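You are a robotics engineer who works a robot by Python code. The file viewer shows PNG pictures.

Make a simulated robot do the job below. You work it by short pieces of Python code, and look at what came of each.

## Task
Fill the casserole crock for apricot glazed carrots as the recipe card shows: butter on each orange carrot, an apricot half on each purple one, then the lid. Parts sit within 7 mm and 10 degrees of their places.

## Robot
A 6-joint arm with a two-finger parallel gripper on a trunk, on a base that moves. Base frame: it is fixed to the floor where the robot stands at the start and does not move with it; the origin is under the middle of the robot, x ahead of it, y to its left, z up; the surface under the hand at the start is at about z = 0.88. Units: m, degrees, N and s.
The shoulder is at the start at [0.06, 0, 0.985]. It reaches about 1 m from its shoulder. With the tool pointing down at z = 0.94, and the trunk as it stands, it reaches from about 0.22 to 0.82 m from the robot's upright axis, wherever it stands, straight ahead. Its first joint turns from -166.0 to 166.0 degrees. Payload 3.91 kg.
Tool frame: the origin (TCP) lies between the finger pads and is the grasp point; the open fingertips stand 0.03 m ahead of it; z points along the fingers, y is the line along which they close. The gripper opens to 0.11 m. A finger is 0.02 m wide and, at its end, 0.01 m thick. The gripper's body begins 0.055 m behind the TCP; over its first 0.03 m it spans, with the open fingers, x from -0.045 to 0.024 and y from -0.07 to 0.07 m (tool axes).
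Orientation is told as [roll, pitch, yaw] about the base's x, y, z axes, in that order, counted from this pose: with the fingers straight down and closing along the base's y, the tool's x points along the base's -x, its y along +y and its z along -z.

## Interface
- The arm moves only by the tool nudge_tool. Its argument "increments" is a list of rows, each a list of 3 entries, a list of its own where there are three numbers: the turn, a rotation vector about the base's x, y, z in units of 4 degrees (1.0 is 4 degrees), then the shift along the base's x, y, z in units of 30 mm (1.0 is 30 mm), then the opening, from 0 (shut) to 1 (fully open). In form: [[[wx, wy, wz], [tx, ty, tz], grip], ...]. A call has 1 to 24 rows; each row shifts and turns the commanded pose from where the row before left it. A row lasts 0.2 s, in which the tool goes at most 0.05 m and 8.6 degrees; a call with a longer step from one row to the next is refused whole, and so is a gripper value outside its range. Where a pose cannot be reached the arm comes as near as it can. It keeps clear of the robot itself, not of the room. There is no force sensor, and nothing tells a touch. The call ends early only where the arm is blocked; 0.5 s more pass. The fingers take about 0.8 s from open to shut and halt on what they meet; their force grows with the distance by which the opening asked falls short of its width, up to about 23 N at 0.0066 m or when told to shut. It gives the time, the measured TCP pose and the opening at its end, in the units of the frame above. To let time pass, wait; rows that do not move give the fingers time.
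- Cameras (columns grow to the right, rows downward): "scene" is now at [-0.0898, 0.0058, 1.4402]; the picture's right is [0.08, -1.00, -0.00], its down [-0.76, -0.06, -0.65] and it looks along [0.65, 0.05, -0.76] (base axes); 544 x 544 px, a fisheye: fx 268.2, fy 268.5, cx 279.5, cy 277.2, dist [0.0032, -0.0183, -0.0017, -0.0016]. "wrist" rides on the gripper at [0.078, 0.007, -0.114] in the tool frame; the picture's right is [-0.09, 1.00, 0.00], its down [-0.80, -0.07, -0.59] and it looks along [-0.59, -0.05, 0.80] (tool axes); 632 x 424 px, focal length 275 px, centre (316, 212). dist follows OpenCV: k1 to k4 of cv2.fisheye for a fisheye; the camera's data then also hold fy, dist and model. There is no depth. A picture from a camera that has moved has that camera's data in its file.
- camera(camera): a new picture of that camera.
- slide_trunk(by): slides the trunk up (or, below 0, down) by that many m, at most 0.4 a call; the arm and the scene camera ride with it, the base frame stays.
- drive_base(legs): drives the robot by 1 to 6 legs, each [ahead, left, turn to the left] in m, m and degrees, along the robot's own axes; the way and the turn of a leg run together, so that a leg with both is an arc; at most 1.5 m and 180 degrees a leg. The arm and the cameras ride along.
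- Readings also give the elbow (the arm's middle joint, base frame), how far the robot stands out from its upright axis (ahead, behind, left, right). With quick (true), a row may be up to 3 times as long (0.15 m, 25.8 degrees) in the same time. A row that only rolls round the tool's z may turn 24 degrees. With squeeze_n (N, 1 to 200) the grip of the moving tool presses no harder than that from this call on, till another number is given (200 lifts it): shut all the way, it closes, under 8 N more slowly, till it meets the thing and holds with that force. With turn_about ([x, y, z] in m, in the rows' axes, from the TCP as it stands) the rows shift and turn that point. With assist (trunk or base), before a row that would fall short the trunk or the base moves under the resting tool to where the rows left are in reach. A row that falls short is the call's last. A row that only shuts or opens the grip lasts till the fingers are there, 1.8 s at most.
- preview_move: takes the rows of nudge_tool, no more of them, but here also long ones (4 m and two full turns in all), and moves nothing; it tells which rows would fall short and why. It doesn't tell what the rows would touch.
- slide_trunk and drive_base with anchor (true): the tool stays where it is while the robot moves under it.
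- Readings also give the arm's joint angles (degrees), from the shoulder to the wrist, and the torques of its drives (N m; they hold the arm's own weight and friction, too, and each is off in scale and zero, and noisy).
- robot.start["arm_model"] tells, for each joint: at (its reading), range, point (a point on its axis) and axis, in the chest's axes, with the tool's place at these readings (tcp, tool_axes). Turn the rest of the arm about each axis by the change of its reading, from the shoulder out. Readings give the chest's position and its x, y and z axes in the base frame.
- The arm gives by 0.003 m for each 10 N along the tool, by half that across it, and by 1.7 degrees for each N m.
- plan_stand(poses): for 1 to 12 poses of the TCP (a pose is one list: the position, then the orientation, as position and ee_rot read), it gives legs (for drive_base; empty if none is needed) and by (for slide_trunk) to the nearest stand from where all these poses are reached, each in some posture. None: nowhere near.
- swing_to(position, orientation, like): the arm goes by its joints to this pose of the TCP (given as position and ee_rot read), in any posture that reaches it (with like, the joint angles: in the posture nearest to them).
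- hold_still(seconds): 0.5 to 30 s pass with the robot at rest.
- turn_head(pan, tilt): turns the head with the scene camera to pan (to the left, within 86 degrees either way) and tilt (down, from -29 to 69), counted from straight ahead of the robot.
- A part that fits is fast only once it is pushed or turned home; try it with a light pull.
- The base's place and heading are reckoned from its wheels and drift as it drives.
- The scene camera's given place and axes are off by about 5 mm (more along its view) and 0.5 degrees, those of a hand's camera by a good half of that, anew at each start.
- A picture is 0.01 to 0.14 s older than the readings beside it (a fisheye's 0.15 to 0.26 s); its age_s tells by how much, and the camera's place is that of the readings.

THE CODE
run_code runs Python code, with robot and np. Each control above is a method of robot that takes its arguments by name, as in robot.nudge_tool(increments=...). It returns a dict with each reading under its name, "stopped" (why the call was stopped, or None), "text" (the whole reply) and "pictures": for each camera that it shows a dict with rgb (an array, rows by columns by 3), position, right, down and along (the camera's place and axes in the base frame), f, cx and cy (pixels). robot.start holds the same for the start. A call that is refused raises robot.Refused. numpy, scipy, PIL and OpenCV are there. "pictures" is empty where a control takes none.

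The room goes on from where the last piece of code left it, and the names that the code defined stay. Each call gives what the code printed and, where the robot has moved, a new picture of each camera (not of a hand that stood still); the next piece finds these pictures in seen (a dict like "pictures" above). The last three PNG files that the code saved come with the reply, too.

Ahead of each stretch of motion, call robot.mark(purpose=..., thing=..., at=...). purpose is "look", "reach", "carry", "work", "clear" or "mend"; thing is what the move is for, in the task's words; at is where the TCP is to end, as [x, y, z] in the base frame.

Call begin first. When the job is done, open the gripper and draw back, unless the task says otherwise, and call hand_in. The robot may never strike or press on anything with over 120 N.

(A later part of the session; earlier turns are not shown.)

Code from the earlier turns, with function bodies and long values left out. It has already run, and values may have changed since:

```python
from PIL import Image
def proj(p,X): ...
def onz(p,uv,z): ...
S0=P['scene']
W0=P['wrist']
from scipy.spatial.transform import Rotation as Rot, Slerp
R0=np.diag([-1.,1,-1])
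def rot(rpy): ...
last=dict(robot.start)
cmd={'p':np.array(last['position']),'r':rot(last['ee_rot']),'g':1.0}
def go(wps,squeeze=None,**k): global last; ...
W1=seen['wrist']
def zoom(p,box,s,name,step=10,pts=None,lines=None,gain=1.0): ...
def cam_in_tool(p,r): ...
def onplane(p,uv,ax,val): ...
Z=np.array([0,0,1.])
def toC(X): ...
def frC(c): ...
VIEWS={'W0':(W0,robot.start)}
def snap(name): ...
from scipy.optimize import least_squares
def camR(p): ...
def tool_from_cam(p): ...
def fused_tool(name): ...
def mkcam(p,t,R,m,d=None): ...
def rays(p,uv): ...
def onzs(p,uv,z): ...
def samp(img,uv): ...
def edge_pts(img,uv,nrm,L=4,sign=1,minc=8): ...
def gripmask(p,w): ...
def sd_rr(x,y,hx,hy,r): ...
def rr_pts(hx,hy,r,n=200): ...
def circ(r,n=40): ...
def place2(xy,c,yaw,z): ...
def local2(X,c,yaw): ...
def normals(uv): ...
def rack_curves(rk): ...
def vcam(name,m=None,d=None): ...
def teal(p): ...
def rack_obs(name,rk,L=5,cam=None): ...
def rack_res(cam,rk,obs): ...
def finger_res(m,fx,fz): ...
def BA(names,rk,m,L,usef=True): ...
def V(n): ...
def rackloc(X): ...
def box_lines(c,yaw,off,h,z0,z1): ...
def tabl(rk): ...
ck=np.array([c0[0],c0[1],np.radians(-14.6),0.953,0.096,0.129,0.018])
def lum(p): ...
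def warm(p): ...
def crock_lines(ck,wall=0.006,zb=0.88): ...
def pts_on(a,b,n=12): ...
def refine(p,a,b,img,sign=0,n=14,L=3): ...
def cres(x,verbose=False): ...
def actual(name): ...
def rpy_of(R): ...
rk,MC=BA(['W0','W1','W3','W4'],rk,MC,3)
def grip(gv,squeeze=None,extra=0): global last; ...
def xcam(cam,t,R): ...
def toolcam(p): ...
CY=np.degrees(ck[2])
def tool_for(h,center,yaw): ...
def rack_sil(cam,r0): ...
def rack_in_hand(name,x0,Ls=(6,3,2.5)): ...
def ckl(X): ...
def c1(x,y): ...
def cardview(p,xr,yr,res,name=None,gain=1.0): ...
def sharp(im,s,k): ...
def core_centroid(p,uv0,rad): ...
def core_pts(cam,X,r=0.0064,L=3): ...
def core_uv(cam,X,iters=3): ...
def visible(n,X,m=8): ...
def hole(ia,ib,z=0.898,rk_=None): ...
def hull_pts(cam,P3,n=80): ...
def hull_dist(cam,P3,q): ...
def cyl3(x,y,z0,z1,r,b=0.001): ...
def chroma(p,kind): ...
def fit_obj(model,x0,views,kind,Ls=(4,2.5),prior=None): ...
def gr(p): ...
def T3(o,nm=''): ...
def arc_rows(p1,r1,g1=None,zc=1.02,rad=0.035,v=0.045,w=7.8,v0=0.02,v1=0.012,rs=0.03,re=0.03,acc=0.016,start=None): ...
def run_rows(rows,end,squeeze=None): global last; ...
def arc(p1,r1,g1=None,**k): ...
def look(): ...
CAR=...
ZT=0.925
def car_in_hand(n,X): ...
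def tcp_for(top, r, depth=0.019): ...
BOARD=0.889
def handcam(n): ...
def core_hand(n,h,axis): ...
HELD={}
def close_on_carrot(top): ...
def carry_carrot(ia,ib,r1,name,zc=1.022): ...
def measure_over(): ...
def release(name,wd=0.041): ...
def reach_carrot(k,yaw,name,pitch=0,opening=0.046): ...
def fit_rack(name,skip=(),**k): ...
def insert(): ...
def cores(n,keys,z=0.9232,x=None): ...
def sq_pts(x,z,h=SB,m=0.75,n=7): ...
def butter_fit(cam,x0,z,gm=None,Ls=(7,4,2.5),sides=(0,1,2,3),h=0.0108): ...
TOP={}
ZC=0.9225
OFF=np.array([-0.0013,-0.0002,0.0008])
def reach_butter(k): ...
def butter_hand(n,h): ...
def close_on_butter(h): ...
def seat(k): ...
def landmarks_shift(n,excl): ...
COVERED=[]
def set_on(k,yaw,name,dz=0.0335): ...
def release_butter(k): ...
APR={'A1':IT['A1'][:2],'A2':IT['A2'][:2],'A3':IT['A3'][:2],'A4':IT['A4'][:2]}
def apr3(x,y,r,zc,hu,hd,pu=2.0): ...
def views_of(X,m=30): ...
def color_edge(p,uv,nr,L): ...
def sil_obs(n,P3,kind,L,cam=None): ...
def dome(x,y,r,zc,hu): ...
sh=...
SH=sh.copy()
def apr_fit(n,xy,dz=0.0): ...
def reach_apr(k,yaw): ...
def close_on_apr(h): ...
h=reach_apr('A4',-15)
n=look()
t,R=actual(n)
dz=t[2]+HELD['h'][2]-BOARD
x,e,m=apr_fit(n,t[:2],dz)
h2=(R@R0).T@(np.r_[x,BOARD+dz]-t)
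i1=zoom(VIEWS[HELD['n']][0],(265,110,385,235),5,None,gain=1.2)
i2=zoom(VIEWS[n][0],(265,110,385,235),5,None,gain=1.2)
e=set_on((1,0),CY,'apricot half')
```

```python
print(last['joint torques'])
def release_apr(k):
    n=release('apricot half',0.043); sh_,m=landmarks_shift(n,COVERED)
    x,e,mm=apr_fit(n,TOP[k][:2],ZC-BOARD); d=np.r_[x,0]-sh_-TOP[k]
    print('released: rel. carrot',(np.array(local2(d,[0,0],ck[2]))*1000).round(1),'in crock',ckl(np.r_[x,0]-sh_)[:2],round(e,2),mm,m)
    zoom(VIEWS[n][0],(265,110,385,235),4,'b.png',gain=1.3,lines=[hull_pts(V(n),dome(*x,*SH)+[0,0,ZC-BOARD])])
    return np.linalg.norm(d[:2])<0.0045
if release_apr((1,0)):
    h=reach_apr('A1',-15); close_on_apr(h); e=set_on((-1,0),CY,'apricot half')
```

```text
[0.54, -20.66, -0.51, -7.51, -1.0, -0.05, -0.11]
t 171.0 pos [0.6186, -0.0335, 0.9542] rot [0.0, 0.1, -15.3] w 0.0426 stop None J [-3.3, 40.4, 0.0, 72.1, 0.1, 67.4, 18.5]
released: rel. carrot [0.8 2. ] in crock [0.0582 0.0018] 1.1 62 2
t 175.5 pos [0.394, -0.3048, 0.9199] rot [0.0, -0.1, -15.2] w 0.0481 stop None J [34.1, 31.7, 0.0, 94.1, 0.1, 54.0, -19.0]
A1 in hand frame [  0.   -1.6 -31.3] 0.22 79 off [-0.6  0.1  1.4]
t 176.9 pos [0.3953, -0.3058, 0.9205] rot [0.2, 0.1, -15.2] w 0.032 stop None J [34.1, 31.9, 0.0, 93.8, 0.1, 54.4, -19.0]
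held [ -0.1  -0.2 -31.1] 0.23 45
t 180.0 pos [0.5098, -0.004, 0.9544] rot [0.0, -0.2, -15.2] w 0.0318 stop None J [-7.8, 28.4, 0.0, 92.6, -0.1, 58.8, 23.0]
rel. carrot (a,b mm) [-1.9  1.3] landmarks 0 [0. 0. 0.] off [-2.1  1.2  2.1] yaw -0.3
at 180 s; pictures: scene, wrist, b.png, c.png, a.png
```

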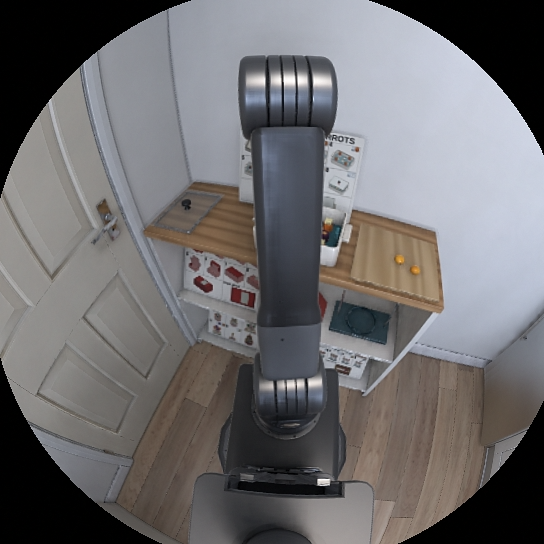

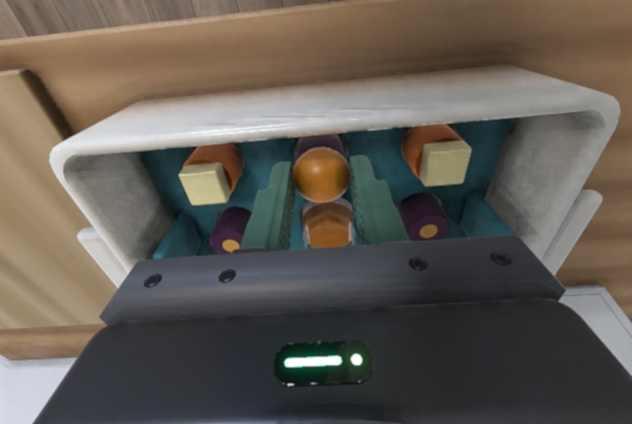

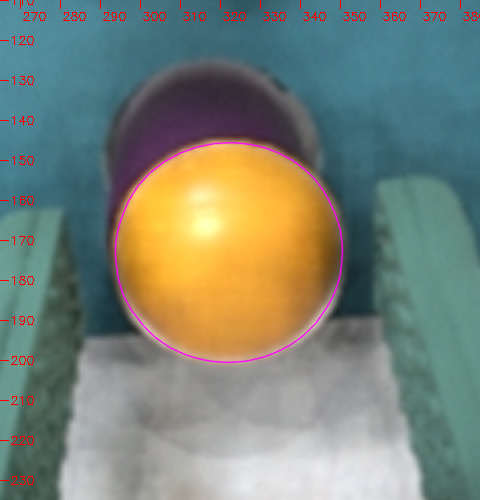

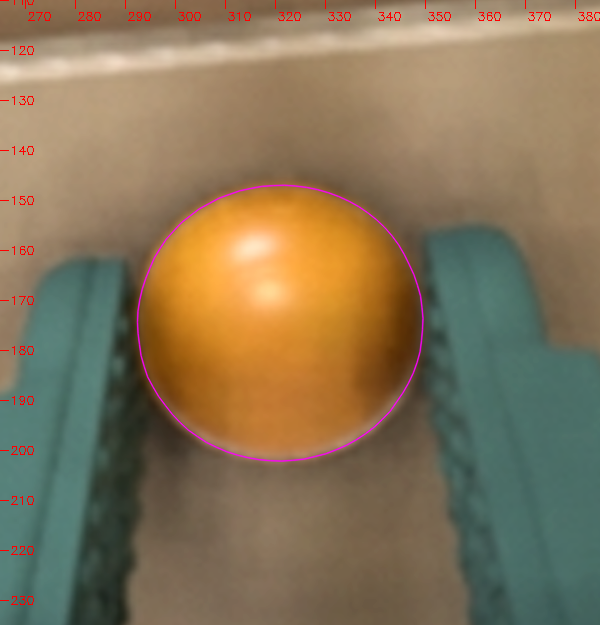

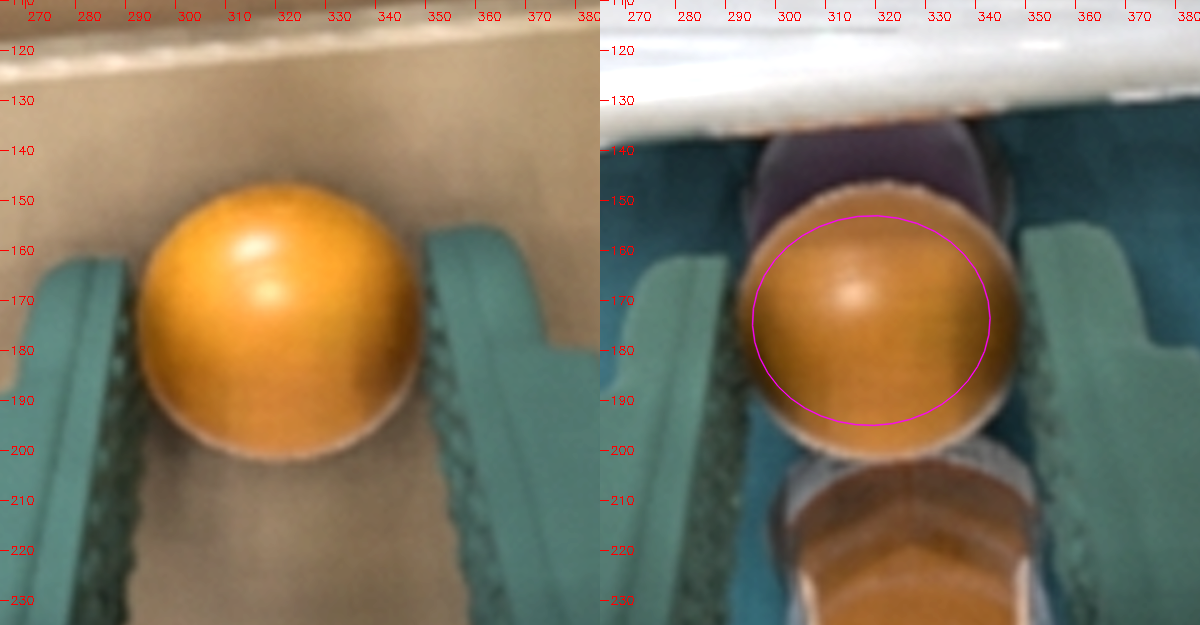

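```python
if release_apr((-1,0)):
    h=reach_apr('A2',45); close_on_apr(h); e=set_on((0,-1),45,'apricot half')
```

```text
t 181.5 pos [0.5097, -0.0049, 0.9543] rot [0.0, -0.2, -15.2] w 0.043 stop None J [-7.7, 28.3, 0.0, 92.6, -0.1, 58.8, 22.9]
released: rel. carrot [-1.5  0.7] in crock [-0.0537  0.0001] 0.82 79 0
t 185.1 pos [0.4415, -0.3701, 0.9203] rot [0.0, -0.2, 44.9] w 0.047 stop None J [37.3, 39.8, 0.0, 79.7, 0.2, 60.3, -82.3]
A2 in hand frame [  2.3   1.3 -31. ] 0.31 79 off [-1.4 -0.7  1.1]
t 186.5 pos [0.4419, -0.3704, 0.9203] rot [0.0, -0.1, 44.9] w 0.0322 stop None J [37.2, 39.9, 0.0, 79.7, 0.1, 60.3, -82.2]
held [  2.4   0.2 -31.1] 0.27 46
t 189.4 pos [0.5433, -0.0875, 0.9535] rot [0.1, 0.0, 44.8] w 0.0321 stop None J [2.7, 33.0, 0.0, 85.0, 0.0, 61.9, -47.6]
rel. carrot (a,b mm) [-0.7  0.8] landmarks 0 [0. 0. 0.] off [-1.3  0.7  1.1] yaw 59.8
at 189 s; pictures: scene, wrist, b.png, c.png, a.png
```

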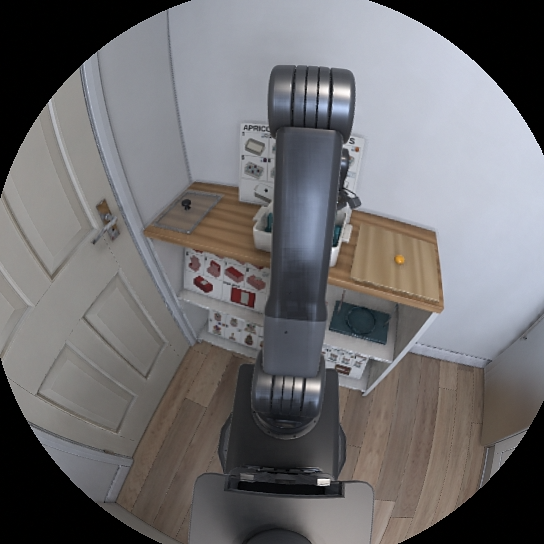

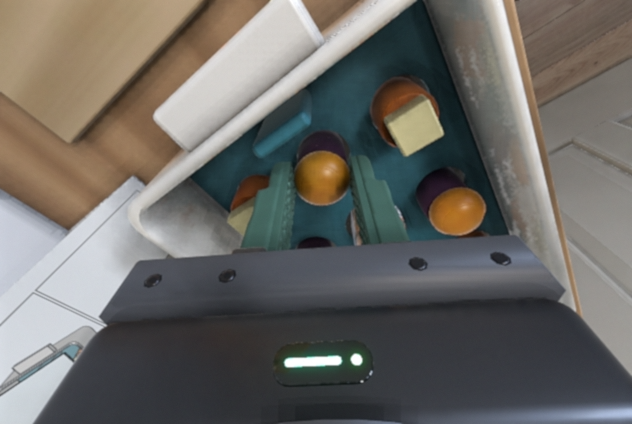

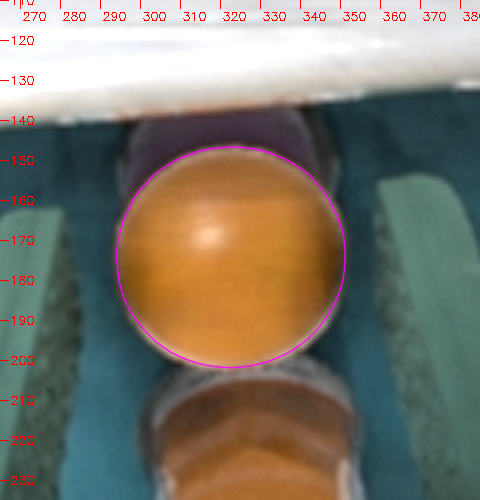

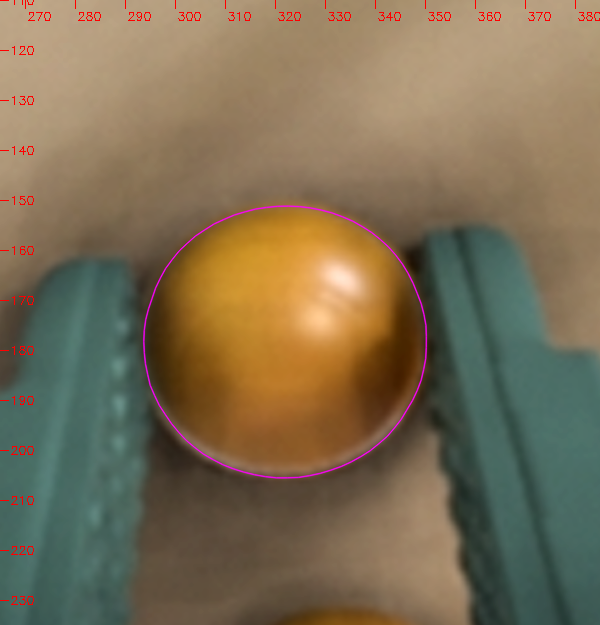

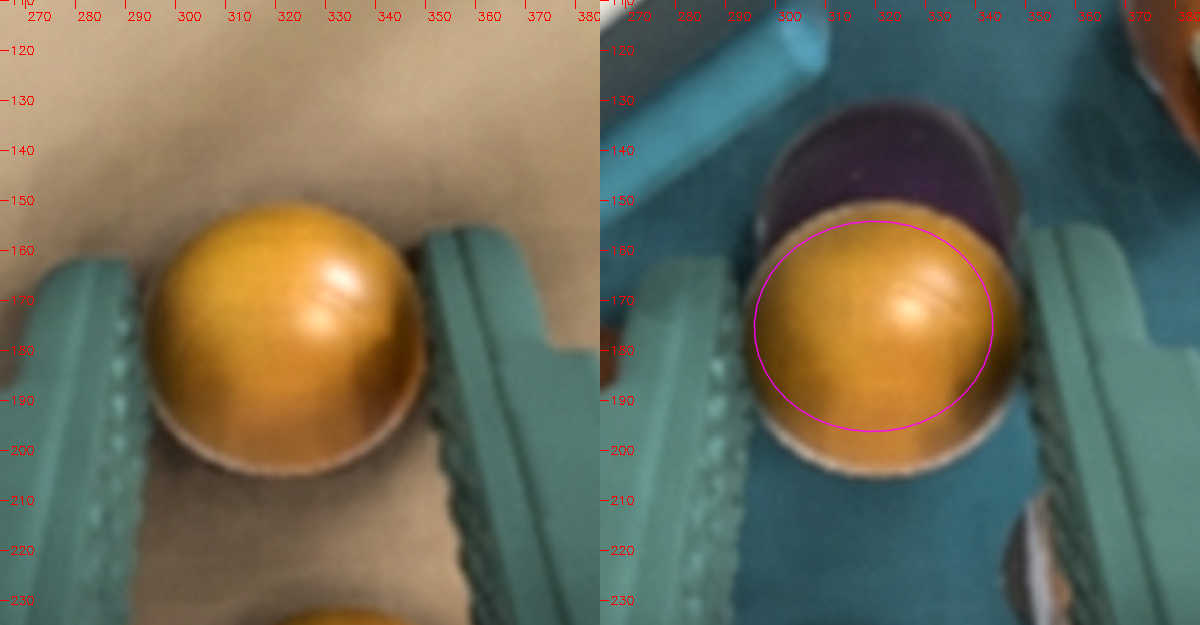

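```python
if release_apr((0,-1)):
    h=reach_apr('A3',45); close_on_apr(h); e=set_on((0,1),45,'apricot half')
```

```text
t 189.9 pos [0.5435, -0.0881, 0.9532] rot [0.1, 0.0, 44.8] w 0.0429 stop None J [2.8, 33.1, 0.0, 85.0, 0.1, 61.9, -47.7]
released: rel. carrot [-0.5  0.1] in crock [ 0.0013 -0.0694] 0.72 77 0
t 194.2 pos [0.481, -0.325, 0.9196] rot [0.2, -0.4, 44.9] w 0.0495 stop None J [30.7, 39.9, 0.0, 79.5, 0.5, 60.5, -75.9]
A3 in hand frame [ -0.5  -0.6 -30.4] 0.22 79 off [-2.7  0.8  0.5]
t 195.6 pos [0.4812, -0.3252, 0.9199] rot [0.2, -0.1, 45.0] w 0.0321 stop None J [30.6, 40.0, 0.0, 79.4, 0.3, 60.7, -75.7]
held [  0.3   0.2 -31.3] 0.24 43
t 199.0 pos [0.5811, 0.0509, 0.9542] rot [0.1, -0.1, 45.0] w 0.0321 stop None J [-12.6, 36.3, 0.0, 79.3, 0.2, 64.2, -32.4]
rel. carrot (a,b mm) [-1.4  1.4] landmarks 0 [0. 0. 0.] off [-1.9  1.4  1.4] yaw 59.8
at 199 s; pictures: scene, wrist, b.png, c.png, a.png
```

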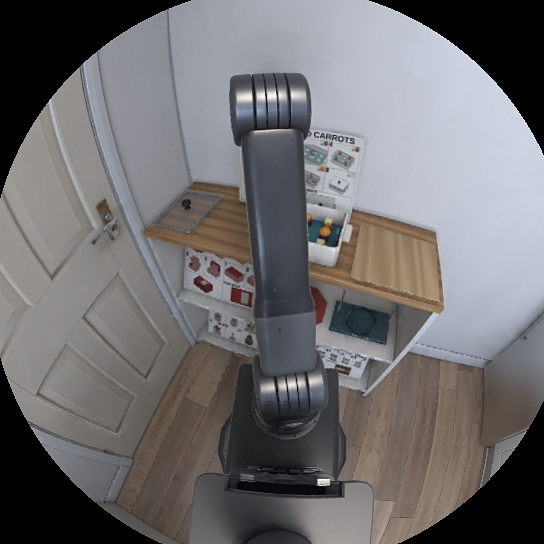

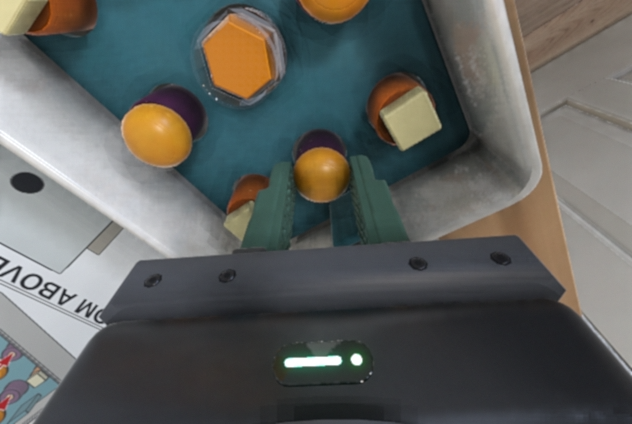

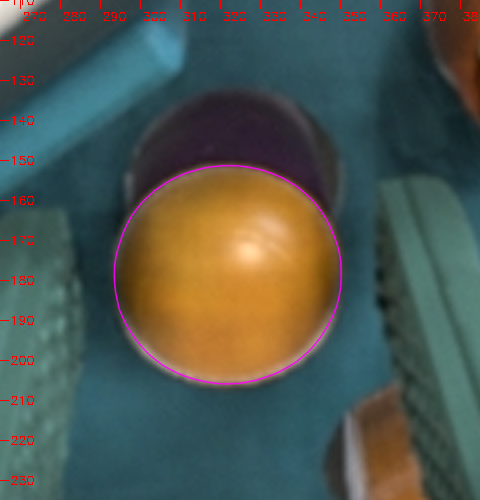

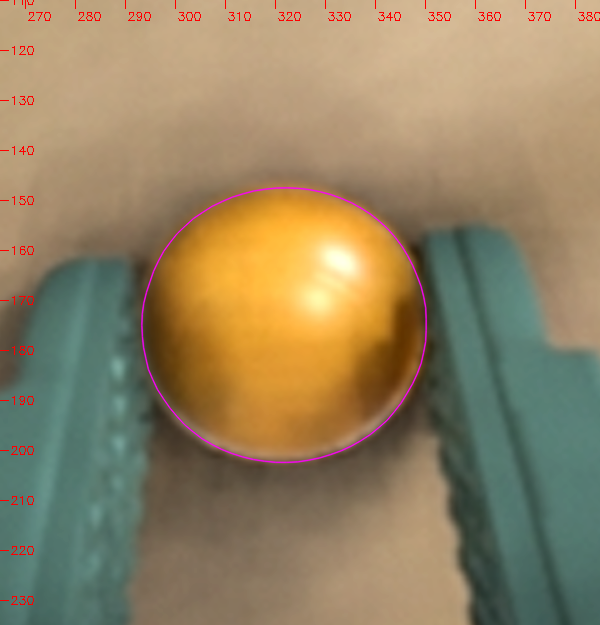

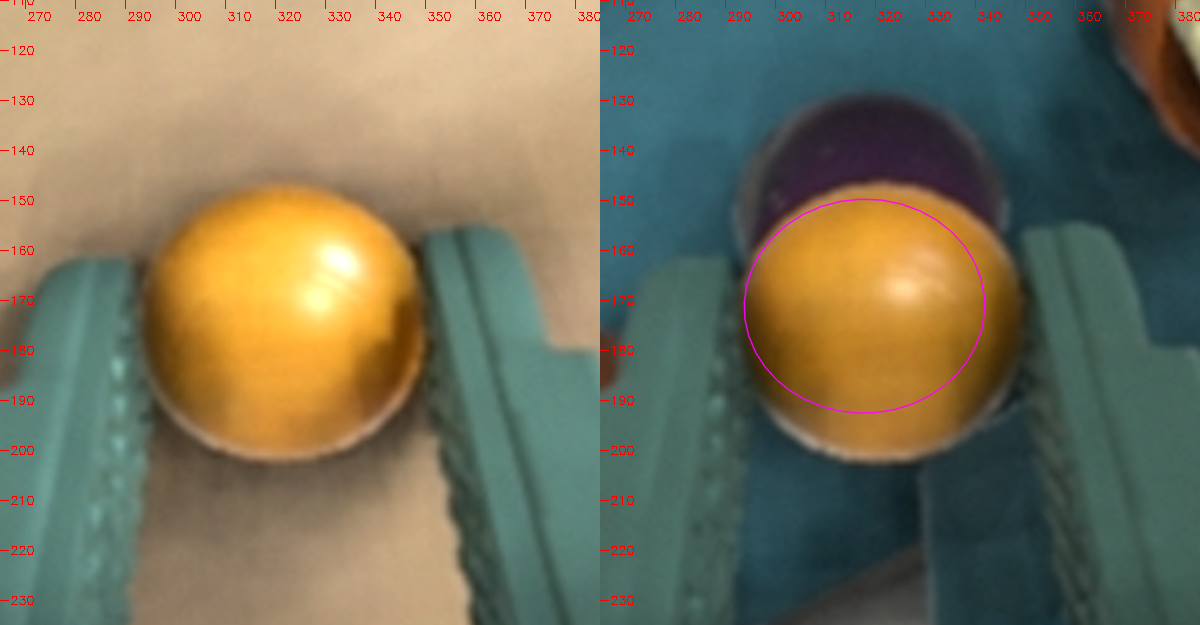

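```python
print(release_apr((0,1)))
SL=robot.camera(camera='scene')['pictures']['scene']
zoom(SL,(60,60,260,300),5,'a.png',step=20,gain=1.2)
i1=zoom(W3,(80,190,360,280),5,None,gain=1.2); i2=zoom(W1,(510,0,632,130),5,None,gain=1.3); i3=zoom(W0,(540,130,632,290),4,None,gain=1.3)
im=Image.new('RGB',(1400,1110)); im.paste(Image.fromarray(i1),(0,0)); im.paste(Image.fromarray(i2),(0,455)); im.paste(Image.fromarray(i3),(620,455)); im.save('c.png')
```

```text
t 200.4 pos [0.5799, 0.0486, 0.9544] rot [0.1, -0.1, 45.0] w 0.043 stop None J [-12.5, 36.3, 0.0, 79.3, 0.2, 64.2, -32.5]
released: rel. carrot [-1.9  1.5] in crock [-0.0004  0.0716] 1.11 79 0
True
at 200 s; pictures: scene, wrist, b.png, a.png, c.png
```

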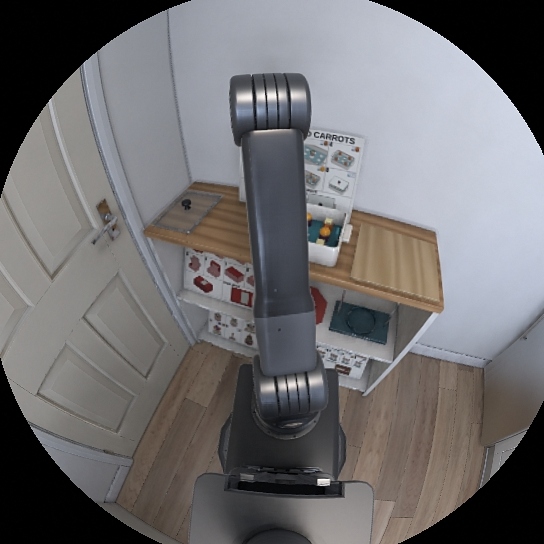

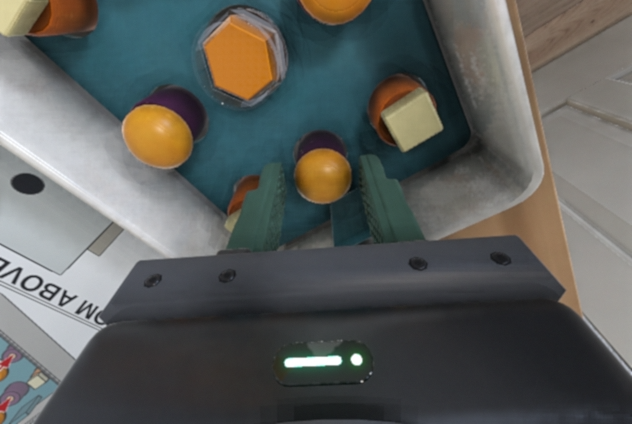

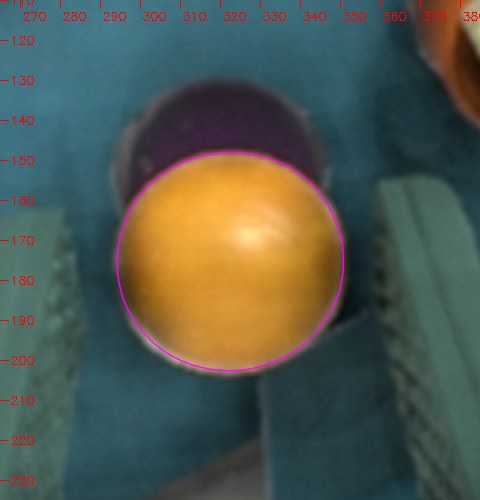

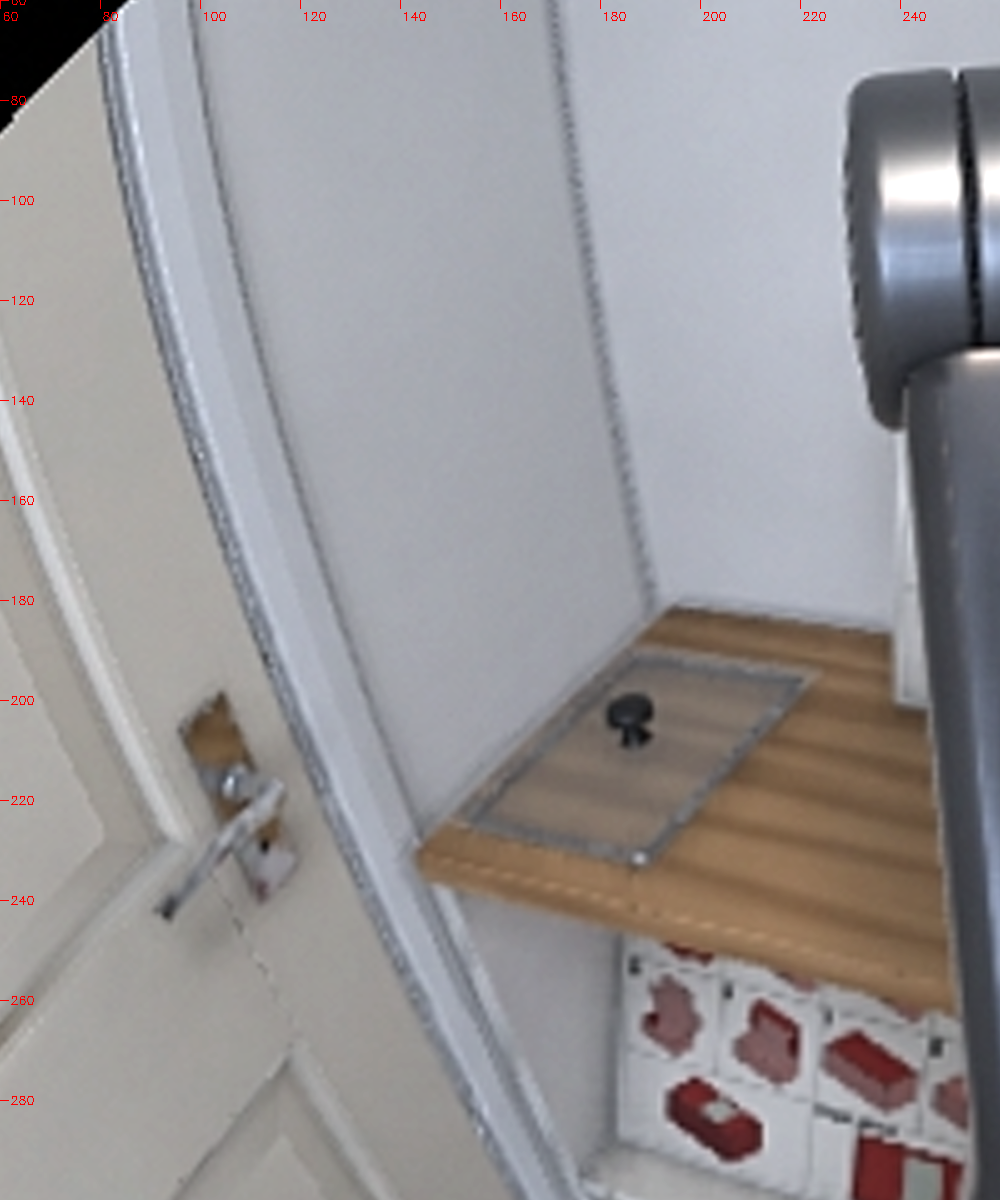

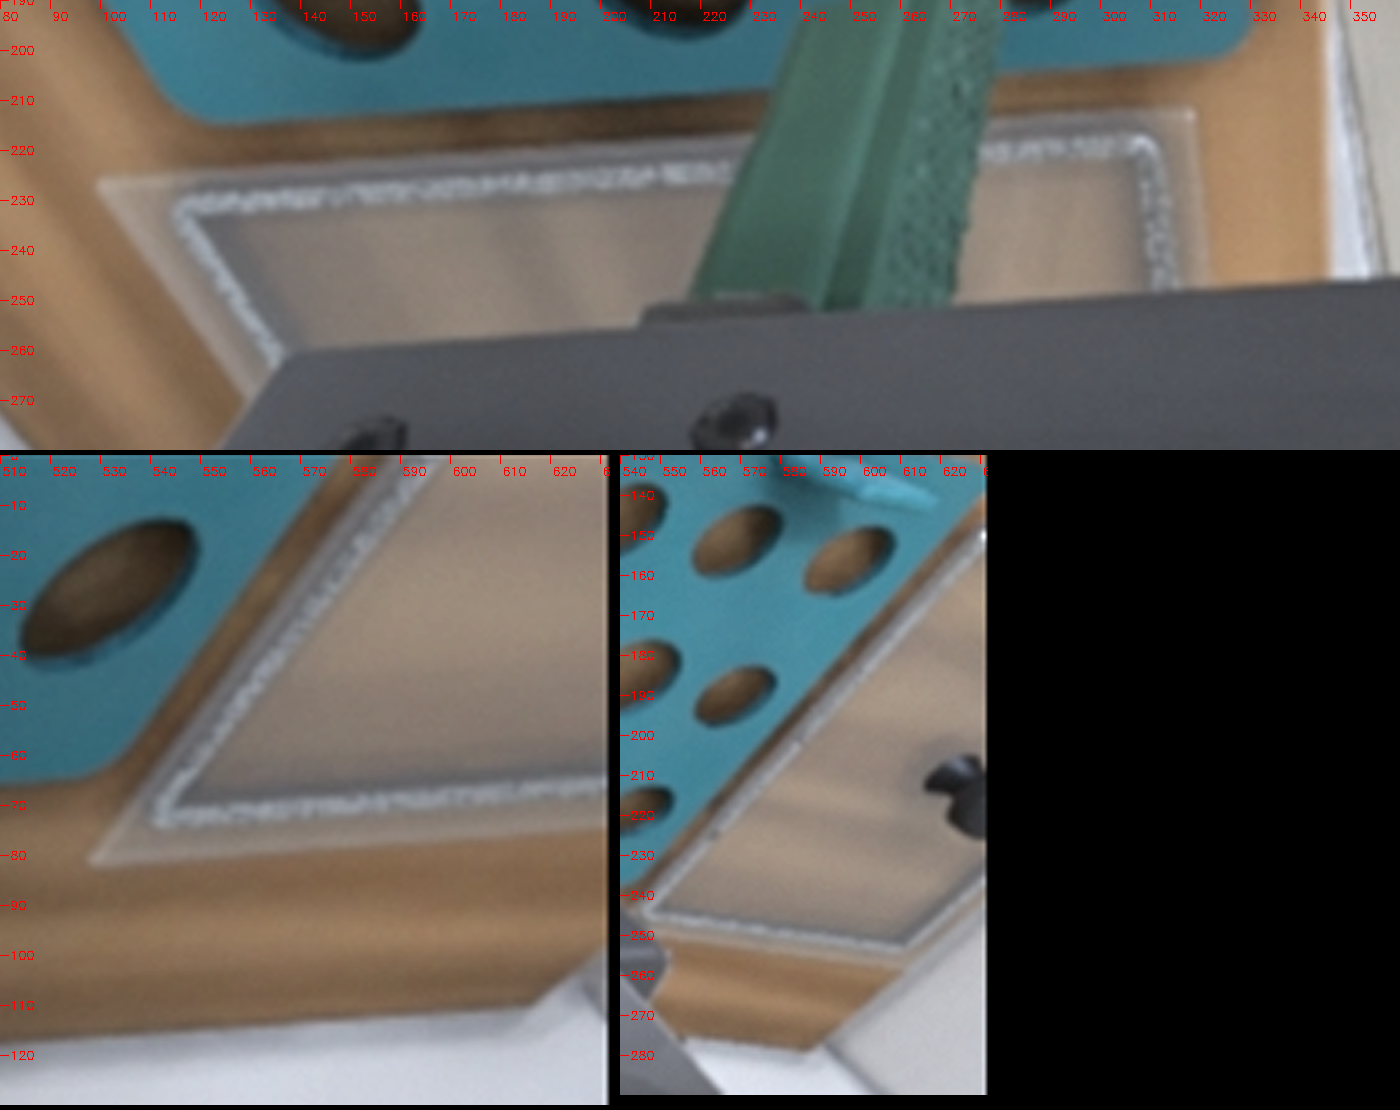

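```python
cA=onz(V('W3'),(99.5,225.7),0.889); cB=onz(V('W3'),(318.6,212.2),0.889); print('lid corners',toC(cA).round(4),toC(cB).round(4),np.linalg.norm(cA-cB),np.degrees(np.arctan2(*(cA-cB)[[1,0]])))
print('far-left corner',toC(onz(V('W0'),(611,258.5),0.889)).round(4))
T3([('W1',(616,110)),('W0',(587.5,278.5))],'counter far-left')
print('wall corner',toC(onz(V('W0'),(591,277),0.878)).round(4))
# calibrate the scene camera on known points, then triangulate the knob
known=[(np.r_[CAR['P2'],ZT],(381.3,261.3)),(np.r_[CAR['P3'],ZT],(362.6,258.6)),(np.r_[CAR['P1'],ZT],(433,263.6)),(np.r_[CAR['P4'],ZT],(382.5,231)),(place2(np.array([[0,0.]]),rk[:2],rk[2],rk[3])[0],(229.2,219.3)),(place2(np.array([[rk[5],rk[6]]]),rk[:2],rk[2],rk[3])[0],(224.5,206.4)),(place2(np.array([[-rk[5],-rk[6]]]),rk[:2],rk[2],rk[3])[0],(234.5,235.5)),(cA,(224.5,194)),(frC([0.7697,-0.366,0.878]),(435,231.7))]
def scam(y,S=S0):
    q=dict(S); Rr=Rot.from_rotvec(y[3:]).as_matrix(); q['position']=S['position']+y[:3]
    for k in ('right','down','along'): q[k]=Rr@S[k]
    return q
s=least_squares(lambda y:np.concatenate([(proj(scam(y),X)-uv)/0.4 for X,uv in known]+[y[:3]/0.006,y[3:]/0.009]),np.zeros(6),x_scale=1e-3); print(s.x,np.abs(s.fun).max()); SC=scam(s.x)
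for uv in [(150,224),(185.5,189),(190.5,233.5),(144,230),(194,181.5)]: print(uv,toC(onz(SC,uv,0.889)).round(4),toC(onz(SC,uv,0.878)).round(4))
lc=(cA+cB)/2+np.cross(Z,(cA-cB)/np.linalg.norm(cA-cB))*0.096; print('centre',lc,toC(lc))
for z in (0.91,0.915,0.92,0.925): print(z,toC(onz(SC,(185.9,202.3),z)).round(4),toC(onz(SC,(181.2,203),z)).round(4),toC(onz(SC,(190.7,202),z)).round(4))
lidL=[place2(rr_pts(0.128,0.096,0.001),lc,np.arctan2(*(cA-cB)[[1,0]]),0.889)]+[place2(circ(r_),lc,0,z) for r_,z in ((0.015,0.918),(0.015,0.91),(0.007,0.889))]
i1=zoom(S0,(140,175,235,245),10,None,gain=1.3,lines=[proj(SC,l) for l in lidL]); i2=zoom(W0,(585,185,632,255),10,None,gain=1.3,lines=[proj(V('W0'),l) for l in lidL]); Image.fromarray(np.hstack([i1,i2])).save('a.png')
```

```text
lid corners [0.7087 0.4678 0.889 ] [0.458  0.4762 0.889 ] 0.25086137487305915 -15.431252924730602
far-left corner [0.7153 0.6526 0.889 ]
counter far-left [0.7965 0.6672 0.8793] [[np.float64(-0.2), np.float64(-0.3)], [np.float64(0.2), np.float64(0.3)]]
wall corner [0.7905 0.6726 0.878 ]
[-0.00070451 -0.0009451   0.00577827 -0.00051332  0.00264265 -0.00602671] 0.9630448695373628
(150, 224) [0.4652 0.6635 0.889 ] [0.4762 0.677  0.878 ]
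(185.5, 189) [0.7131 0.6597 0.889 ] [0.7289 0.673  0.878 ]
(190.5, 233.5) [0.457  0.4706 0.889 ] [0.4678 0.4803 0.878 ]
(144, 230) [0.4294 0.6655 0.889 ] [0.4397 0.679  0.878 ]
(194, 181.5) [0.779 0.657 0.889] [0.7962 0.6703 0.878 ]
centre [0.70292275 0.41532315 0.889     ] [0.58654568 0.5679418  0.889     ]
0.91 [0.5945 0.5734 0.91  ] [0.5864 0.5904 0.91  ] [0.6003 0.5547 0.91  ]
0.915 [0.5881 0.5679 0.915 ] [0.5801 0.5848 0.915 ] [0.5939 0.5494 0.915 ]
0.92 [0.5818 0.5624 0.92  ] [0.5738 0.5791 0.92  ] [0.5875 0.544  0.92  ]
0.925 [0.5754 0.5569 0.925 ] [0.5675 0.5735 0.925 ] [0.5811 0.5387 0.925 ]
at 200 s; pictures: a.png
```

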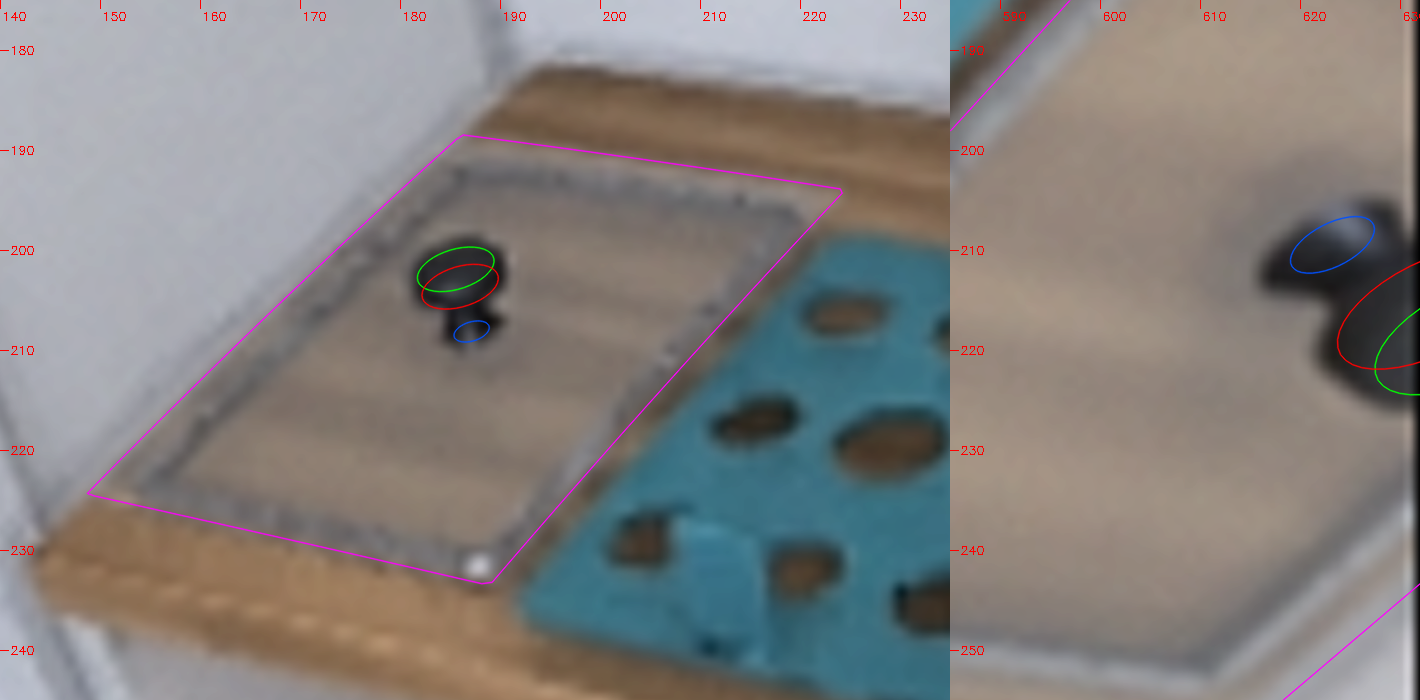

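```python
LY=-15.4; knob=frC([0.5865,0.5645,0.913]); rL=rot([0,-12,LY+90])
g=knob+rL.apply([0,0,0.014]); print(g)   # head 16 mm up the pads
rows,end,path=arc_rows(g-OFF,rL,0.06/0.11,zc=1.015,rs=0.04,re=0.04,v1=0.008); print(len(rows)); print(robot.preview_move(increments=rows[:24])['text'])
robot.mark(purpose='reach',thing='lid (by its knob)',at=g.tolist())
arc(g-OFF,rL,0.06/0.11,zc=1.015,rs=0.04,re=0.04,v1=0.008); nL=look(); print(last['stands out'],actual(nL)[0]-cmd['p'])
lidL=[place2(rr_pts(0.1255,0.093,0.001),knob,np.radians(LY),0.889)]+[place2(circ(r_),knob,0,z) for r_,z in ((0.017,0.917),(0.017,0.909),(0.011,0.889))]
zoom(VIEWS[nL][0],(0,0,632,280),2.5,'a.png',step=20,gain=1.2,lines=[proj(V(nL),l) for l in lidL])
zoom(VIEWS[nL][0],(255,110,395,240),7,'b.png',gain=2)
```

```text
[0.7013019  0.40918086 0.92669407]
15
every row is in reach
t 204.2 pos [0.7007, 0.4096, 0.9266] rot [0.0, -12.1, 74.6] w 0.0598 stop None J [-35.4, 65.0, 0.0, 29.0, 7.8, 76.6, -40.4]
[0.758, 0.28, 0.471, 0.28] [-0.00221526  0.00072116  0.00090743]
at 204 s; pictures: scene, wrist, a.png, b.png
```

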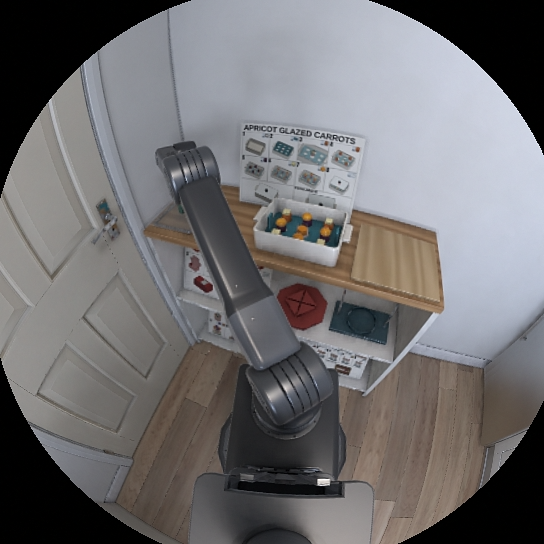

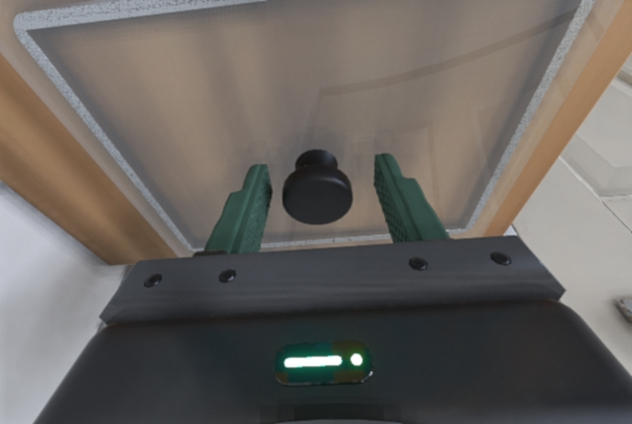

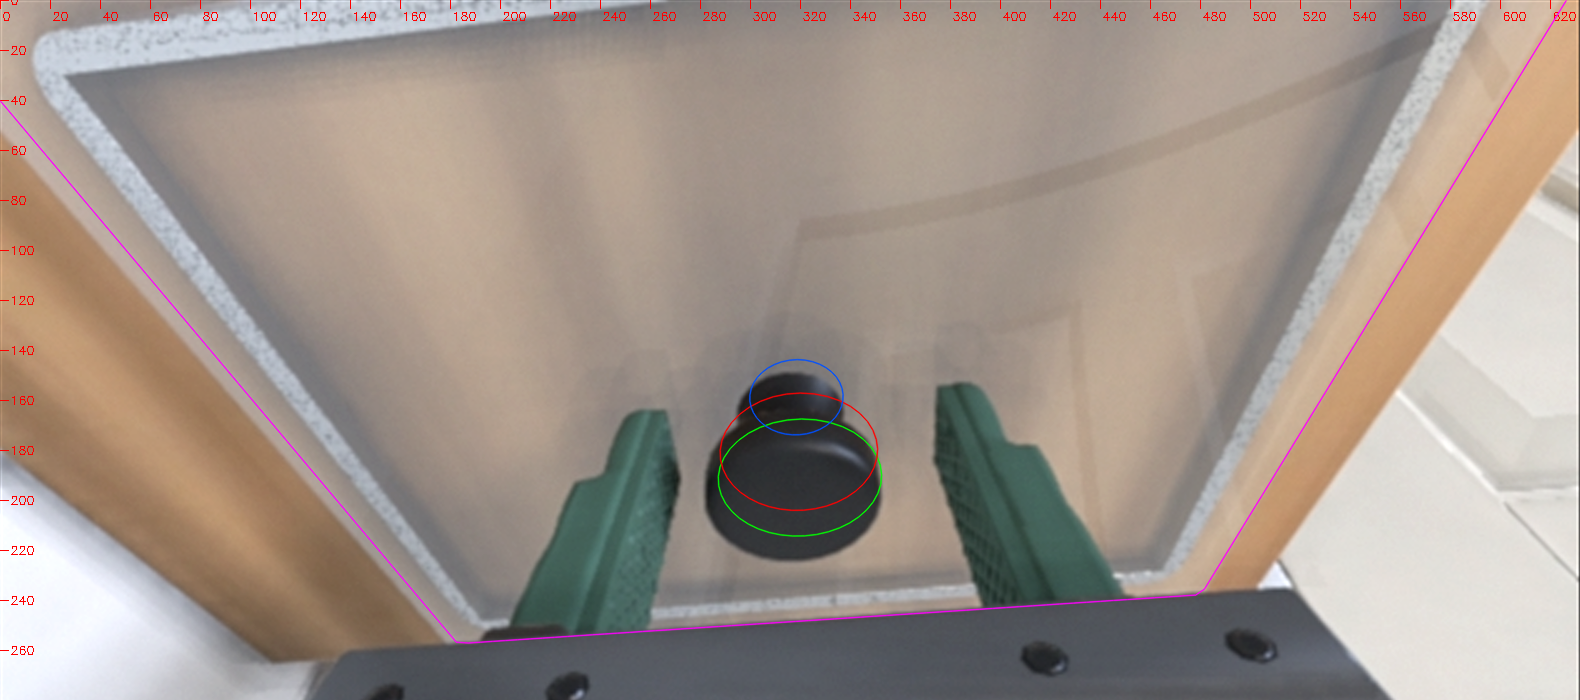

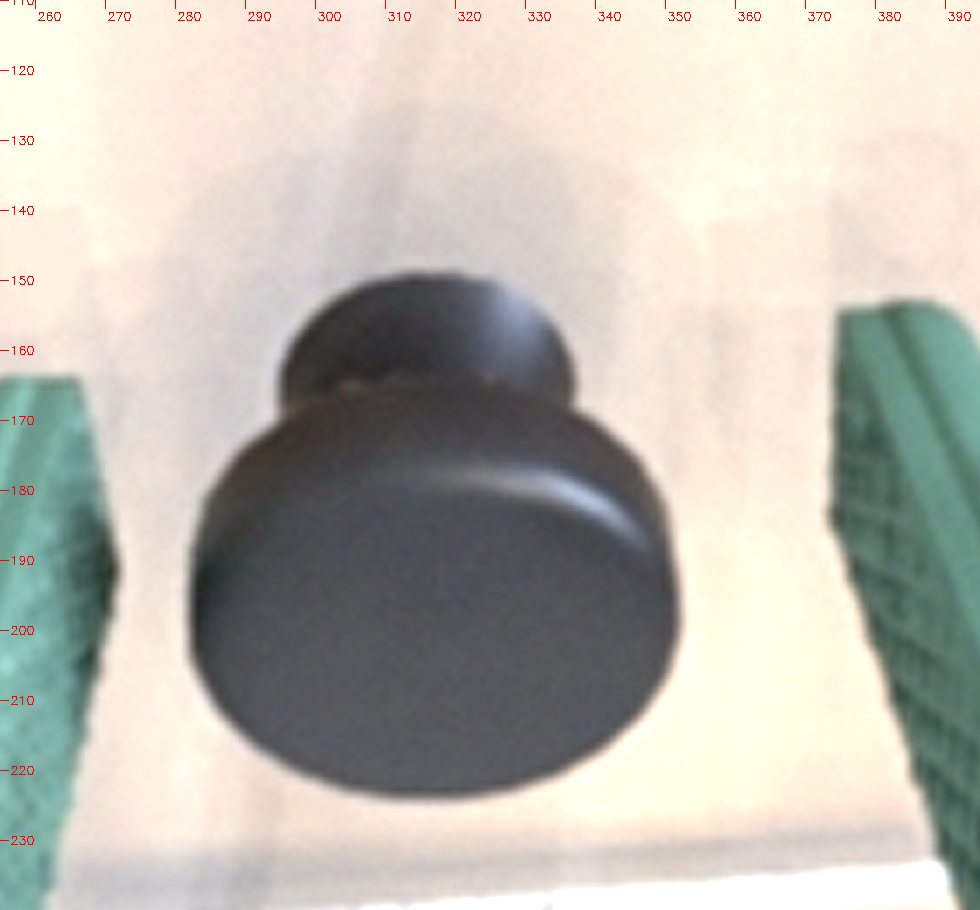

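```python
WL=VIEWS[nL][0]; SLID=seen['scene']
i1=zoom(WL,(0,0,70,70),10,None); i2=zoom(WL,(160,210,230,280),10,None); i3=zoom(WL,(430,190,500,260),10,None); i4=zoom(WL,(562,0,632,70),10,None)
Image.fromarray(np.vstack([np.hstack([i1,i2]),np.hstack([i3,i4])])).save('a.png')
i1=zoom(W1,(520,50,570,100),14,None,gain=1.4); i2=zoom(W3,(90,205,140,255),14,None,gain=1.2); Image.fromarray(np.hstack([i1,i2])).save('b.png')
zoom(SLID,(245,185,360,275),11,'c.png',gain=1.15)
```

```text
at 204 s; pictures: a.png, b.png, c.png
```

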